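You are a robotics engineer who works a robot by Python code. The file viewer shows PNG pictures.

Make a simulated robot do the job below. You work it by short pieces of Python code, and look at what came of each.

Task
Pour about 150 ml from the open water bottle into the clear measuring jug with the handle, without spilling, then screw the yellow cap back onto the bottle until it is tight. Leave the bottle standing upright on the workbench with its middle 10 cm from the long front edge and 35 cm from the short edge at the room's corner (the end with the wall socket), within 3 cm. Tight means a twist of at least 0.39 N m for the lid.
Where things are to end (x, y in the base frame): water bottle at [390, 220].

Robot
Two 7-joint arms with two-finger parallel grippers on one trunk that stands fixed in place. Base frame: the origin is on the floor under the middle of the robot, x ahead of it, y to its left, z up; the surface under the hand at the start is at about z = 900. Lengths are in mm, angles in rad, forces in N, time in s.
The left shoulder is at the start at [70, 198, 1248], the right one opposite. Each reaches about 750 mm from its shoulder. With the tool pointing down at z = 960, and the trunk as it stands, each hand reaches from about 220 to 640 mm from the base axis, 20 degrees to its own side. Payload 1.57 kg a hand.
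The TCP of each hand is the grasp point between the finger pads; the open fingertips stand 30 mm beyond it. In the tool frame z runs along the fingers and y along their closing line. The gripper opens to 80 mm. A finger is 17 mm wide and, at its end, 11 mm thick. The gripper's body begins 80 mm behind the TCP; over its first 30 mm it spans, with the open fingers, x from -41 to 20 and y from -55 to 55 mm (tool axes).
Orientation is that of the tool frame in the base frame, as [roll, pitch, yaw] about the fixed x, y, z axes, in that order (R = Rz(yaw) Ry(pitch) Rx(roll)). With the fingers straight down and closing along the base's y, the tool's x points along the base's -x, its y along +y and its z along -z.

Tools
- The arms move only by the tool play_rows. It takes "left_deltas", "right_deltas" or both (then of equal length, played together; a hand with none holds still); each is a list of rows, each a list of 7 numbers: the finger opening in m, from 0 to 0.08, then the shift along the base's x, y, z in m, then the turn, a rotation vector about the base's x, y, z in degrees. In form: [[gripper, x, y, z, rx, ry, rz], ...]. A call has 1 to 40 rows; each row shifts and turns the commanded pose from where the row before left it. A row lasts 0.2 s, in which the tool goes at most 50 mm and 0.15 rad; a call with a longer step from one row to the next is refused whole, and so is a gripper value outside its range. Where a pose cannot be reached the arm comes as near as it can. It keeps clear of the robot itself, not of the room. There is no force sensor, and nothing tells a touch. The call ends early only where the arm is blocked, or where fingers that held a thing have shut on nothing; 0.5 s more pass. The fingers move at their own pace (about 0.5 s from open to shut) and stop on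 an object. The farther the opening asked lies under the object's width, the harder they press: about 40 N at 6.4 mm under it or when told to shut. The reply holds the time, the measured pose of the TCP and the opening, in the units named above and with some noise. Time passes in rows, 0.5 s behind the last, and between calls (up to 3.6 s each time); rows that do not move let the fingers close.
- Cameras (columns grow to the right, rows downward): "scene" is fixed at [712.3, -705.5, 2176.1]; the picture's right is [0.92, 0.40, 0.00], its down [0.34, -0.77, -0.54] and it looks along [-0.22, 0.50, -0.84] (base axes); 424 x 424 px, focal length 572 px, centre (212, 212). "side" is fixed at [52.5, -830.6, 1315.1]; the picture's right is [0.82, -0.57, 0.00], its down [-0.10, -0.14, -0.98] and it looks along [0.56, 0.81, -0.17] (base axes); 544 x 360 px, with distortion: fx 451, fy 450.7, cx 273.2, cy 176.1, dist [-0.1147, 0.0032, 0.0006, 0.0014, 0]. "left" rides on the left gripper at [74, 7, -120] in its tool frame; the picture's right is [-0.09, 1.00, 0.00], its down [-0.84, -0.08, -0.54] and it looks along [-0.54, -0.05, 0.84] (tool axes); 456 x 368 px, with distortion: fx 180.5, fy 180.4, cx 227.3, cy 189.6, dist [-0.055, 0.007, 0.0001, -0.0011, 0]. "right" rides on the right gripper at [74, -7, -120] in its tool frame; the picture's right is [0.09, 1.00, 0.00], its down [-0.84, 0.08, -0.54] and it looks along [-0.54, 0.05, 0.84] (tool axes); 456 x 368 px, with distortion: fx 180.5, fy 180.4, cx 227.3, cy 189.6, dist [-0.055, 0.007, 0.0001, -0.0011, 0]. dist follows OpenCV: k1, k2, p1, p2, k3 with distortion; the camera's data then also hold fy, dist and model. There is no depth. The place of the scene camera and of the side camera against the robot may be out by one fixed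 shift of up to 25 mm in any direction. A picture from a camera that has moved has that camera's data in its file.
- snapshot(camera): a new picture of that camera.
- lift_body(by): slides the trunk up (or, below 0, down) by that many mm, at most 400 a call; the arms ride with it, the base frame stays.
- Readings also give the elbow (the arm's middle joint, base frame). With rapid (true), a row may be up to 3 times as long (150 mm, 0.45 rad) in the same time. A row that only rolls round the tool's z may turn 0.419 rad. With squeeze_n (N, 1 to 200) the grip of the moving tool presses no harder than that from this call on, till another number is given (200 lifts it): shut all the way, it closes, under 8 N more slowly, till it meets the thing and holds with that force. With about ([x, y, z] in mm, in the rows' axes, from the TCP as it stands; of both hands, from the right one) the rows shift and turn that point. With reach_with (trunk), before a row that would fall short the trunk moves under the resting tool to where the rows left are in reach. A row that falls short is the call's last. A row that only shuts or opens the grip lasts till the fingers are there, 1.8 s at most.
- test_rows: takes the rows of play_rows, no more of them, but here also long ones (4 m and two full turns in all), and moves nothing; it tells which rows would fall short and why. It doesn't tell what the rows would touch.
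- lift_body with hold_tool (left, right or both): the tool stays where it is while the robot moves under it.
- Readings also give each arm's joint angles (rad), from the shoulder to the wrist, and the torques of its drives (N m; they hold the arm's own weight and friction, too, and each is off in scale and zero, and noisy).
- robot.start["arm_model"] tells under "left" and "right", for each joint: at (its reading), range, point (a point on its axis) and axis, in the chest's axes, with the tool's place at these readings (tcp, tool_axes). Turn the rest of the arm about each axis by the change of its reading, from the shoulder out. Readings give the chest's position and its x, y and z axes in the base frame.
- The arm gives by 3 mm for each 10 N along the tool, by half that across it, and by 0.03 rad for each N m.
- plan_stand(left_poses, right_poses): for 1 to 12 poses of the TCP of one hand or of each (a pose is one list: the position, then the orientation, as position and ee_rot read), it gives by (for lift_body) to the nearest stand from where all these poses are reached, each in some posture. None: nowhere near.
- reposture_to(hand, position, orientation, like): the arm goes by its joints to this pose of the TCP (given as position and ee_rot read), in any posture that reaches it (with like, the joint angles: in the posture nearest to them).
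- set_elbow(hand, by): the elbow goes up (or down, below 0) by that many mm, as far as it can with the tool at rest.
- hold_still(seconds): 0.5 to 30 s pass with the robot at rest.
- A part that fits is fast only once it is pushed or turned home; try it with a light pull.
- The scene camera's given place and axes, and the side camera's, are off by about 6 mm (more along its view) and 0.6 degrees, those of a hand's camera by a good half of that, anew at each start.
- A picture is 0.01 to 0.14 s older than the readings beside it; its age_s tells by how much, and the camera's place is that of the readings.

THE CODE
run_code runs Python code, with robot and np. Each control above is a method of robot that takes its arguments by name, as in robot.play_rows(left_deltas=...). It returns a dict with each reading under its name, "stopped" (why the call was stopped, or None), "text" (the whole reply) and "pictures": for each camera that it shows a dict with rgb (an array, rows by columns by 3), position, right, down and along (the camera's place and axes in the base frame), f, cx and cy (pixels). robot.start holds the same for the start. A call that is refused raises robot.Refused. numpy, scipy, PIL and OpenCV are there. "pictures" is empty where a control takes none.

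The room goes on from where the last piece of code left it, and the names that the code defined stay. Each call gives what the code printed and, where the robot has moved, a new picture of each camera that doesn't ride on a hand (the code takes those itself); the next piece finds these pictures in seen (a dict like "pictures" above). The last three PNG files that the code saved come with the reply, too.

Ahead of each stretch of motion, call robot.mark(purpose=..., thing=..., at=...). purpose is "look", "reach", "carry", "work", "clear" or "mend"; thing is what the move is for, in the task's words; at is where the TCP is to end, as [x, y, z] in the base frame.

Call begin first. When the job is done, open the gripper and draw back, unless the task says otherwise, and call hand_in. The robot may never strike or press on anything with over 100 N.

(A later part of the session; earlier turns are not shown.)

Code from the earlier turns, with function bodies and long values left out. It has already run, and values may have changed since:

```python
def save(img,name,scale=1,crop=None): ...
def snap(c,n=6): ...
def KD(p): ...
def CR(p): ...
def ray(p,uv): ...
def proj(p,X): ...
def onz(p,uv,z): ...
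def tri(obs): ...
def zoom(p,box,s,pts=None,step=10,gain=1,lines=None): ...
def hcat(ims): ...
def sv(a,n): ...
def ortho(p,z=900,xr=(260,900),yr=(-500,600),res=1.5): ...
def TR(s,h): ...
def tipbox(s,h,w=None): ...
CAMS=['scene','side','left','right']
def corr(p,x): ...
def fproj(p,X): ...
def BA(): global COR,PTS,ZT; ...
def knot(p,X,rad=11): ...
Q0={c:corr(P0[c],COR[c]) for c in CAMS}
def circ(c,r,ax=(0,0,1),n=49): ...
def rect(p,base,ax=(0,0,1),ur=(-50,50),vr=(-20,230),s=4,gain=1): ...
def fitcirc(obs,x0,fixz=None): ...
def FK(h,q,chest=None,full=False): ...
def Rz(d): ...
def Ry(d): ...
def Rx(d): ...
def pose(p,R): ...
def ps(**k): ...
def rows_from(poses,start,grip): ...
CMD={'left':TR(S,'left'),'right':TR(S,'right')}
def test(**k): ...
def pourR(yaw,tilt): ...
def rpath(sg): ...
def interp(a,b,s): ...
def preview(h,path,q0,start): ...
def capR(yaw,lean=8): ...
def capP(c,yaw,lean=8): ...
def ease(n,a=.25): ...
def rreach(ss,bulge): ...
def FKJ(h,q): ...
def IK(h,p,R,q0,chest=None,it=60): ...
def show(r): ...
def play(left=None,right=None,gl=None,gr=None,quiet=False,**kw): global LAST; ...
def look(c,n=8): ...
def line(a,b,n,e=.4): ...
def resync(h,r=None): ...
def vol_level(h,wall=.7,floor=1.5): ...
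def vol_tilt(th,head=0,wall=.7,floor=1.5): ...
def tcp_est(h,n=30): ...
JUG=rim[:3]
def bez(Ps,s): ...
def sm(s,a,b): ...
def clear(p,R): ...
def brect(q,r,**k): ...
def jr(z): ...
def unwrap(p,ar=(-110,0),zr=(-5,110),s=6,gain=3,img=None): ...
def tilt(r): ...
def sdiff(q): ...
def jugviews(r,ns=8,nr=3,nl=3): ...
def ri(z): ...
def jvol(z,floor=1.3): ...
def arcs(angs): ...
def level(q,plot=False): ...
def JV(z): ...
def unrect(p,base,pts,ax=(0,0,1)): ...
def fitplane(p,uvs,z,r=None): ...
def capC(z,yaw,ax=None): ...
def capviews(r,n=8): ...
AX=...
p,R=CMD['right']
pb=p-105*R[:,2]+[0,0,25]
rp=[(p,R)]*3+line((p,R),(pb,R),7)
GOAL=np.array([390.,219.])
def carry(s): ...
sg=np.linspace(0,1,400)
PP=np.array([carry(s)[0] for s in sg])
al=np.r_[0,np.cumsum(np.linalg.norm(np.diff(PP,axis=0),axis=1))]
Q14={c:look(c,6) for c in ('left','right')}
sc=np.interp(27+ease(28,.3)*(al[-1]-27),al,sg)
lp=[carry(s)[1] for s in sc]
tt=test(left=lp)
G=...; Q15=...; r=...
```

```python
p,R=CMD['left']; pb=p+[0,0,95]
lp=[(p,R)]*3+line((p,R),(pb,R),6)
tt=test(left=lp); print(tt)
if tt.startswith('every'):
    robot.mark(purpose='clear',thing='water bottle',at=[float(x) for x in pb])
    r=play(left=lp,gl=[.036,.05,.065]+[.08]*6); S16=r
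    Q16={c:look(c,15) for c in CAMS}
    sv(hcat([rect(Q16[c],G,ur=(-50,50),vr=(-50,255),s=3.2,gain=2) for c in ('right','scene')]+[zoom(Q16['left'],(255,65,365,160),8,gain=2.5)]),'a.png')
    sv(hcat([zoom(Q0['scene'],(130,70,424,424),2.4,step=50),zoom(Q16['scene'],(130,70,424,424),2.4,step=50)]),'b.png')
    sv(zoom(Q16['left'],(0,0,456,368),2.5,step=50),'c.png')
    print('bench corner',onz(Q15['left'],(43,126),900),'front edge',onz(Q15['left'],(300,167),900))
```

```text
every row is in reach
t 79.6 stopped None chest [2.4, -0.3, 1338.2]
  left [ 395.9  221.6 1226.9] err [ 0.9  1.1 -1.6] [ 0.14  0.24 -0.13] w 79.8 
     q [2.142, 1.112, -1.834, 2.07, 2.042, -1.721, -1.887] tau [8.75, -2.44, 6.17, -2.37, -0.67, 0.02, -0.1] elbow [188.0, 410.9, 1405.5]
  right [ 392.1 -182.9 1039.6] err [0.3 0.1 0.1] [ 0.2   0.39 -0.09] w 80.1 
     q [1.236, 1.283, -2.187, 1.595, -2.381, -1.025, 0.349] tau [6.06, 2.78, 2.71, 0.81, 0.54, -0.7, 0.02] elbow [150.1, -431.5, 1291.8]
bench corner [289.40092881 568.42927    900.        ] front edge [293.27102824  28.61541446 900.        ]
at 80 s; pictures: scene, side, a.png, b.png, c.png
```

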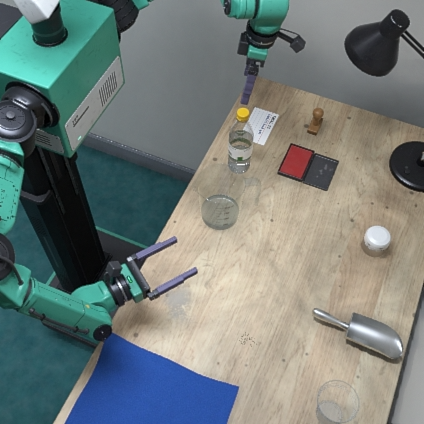

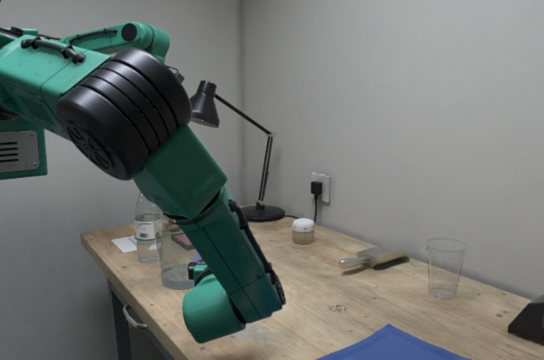

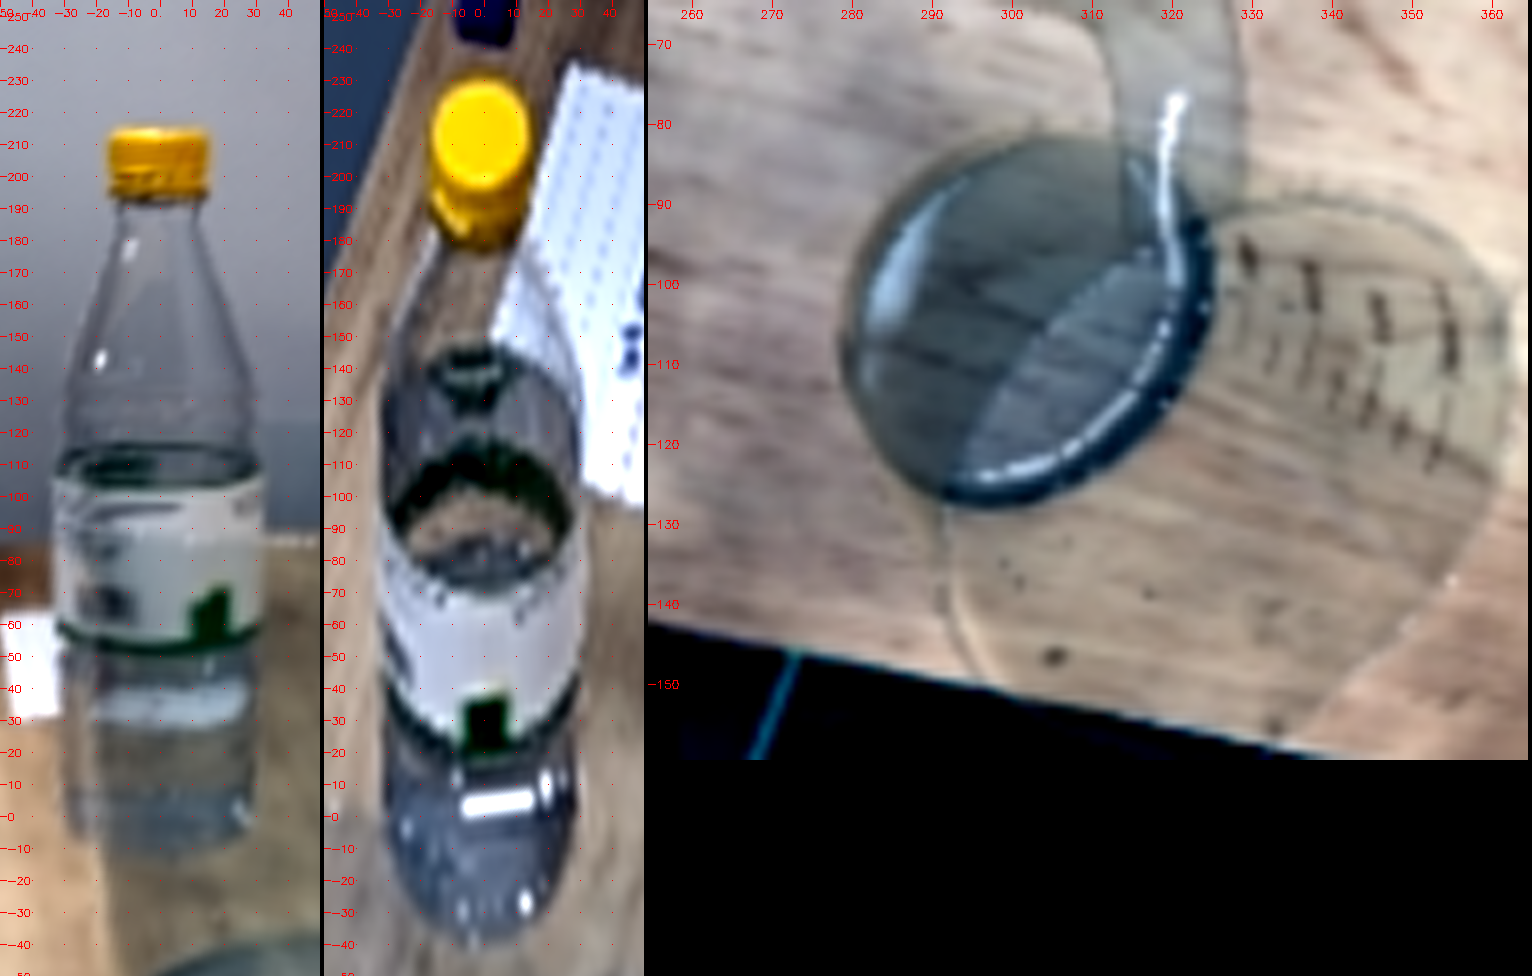

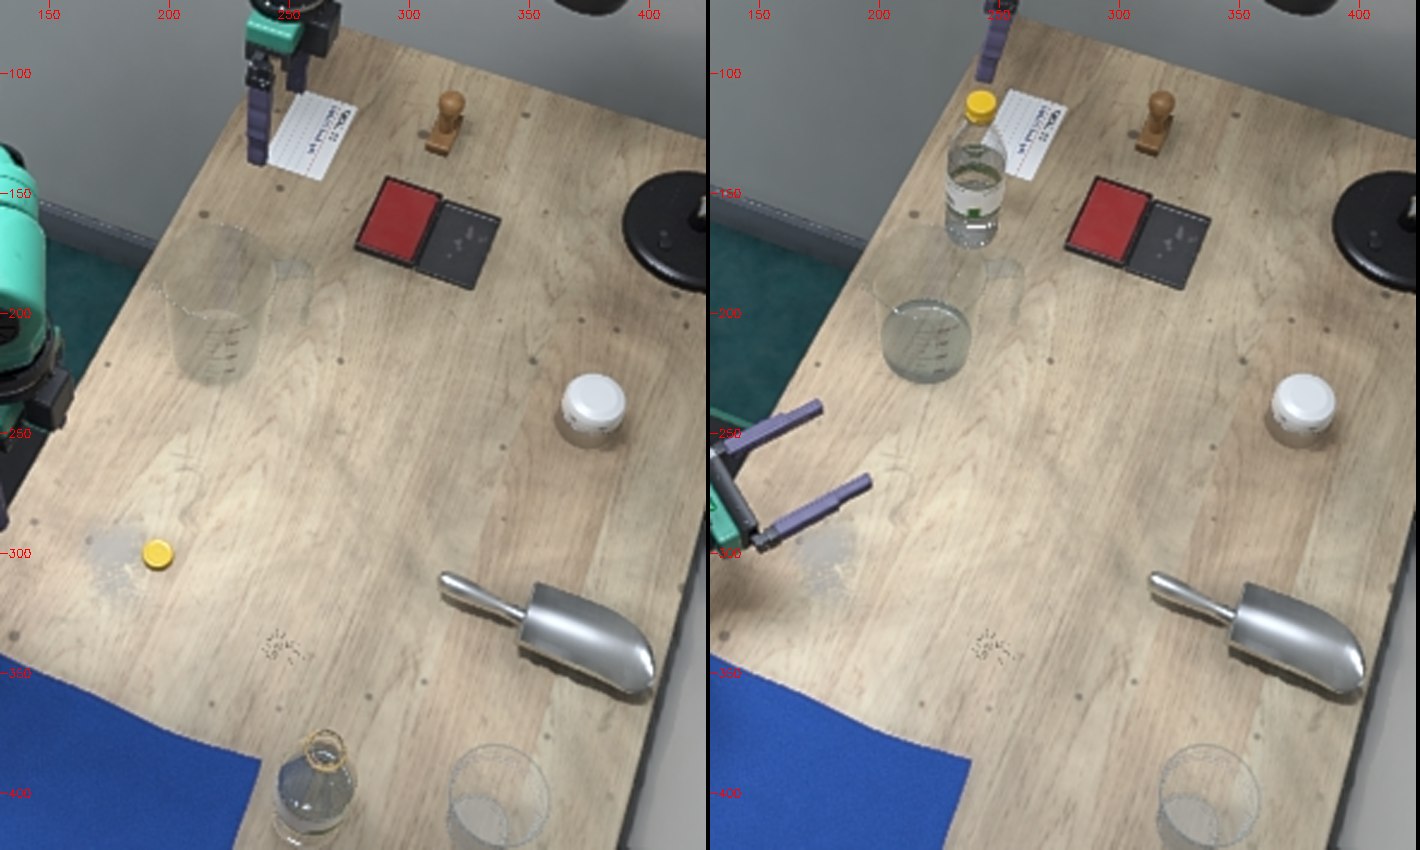

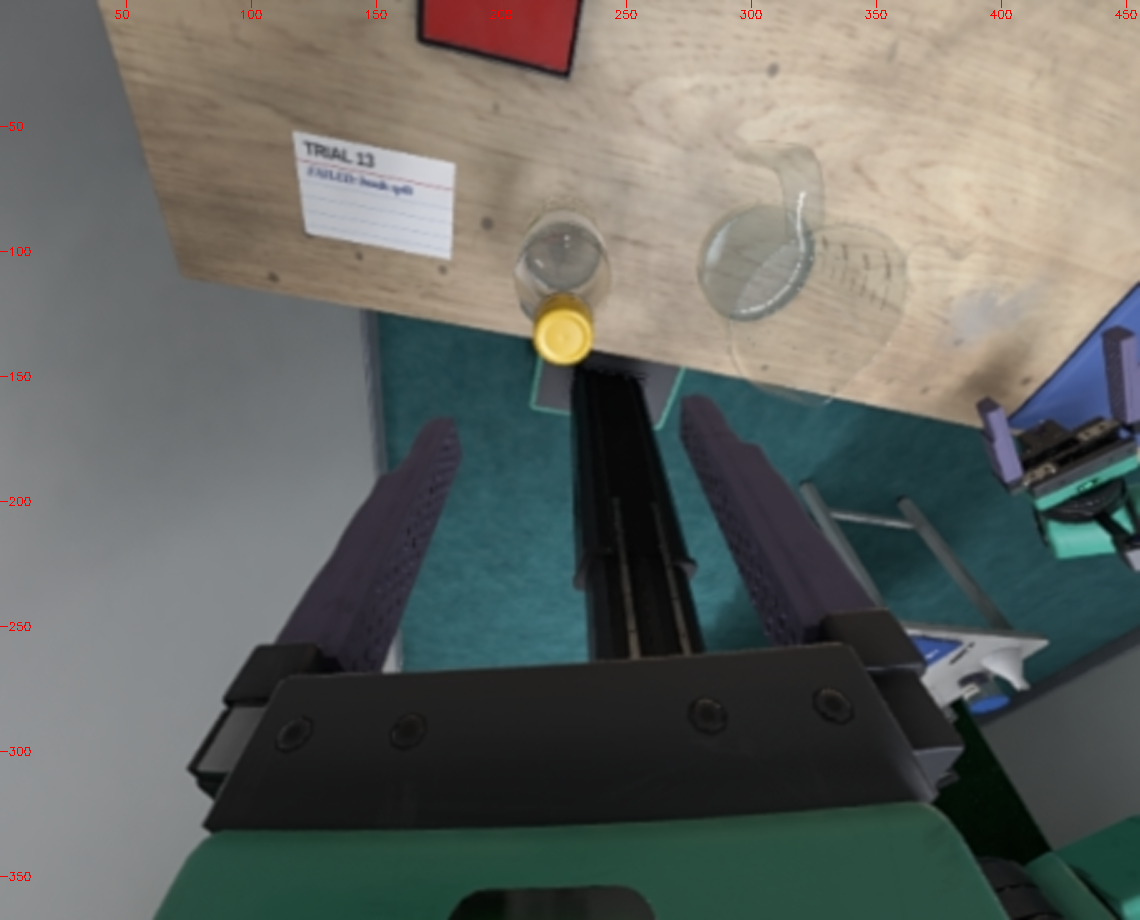

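Request:
hand_in()

```text
Handed in.
```

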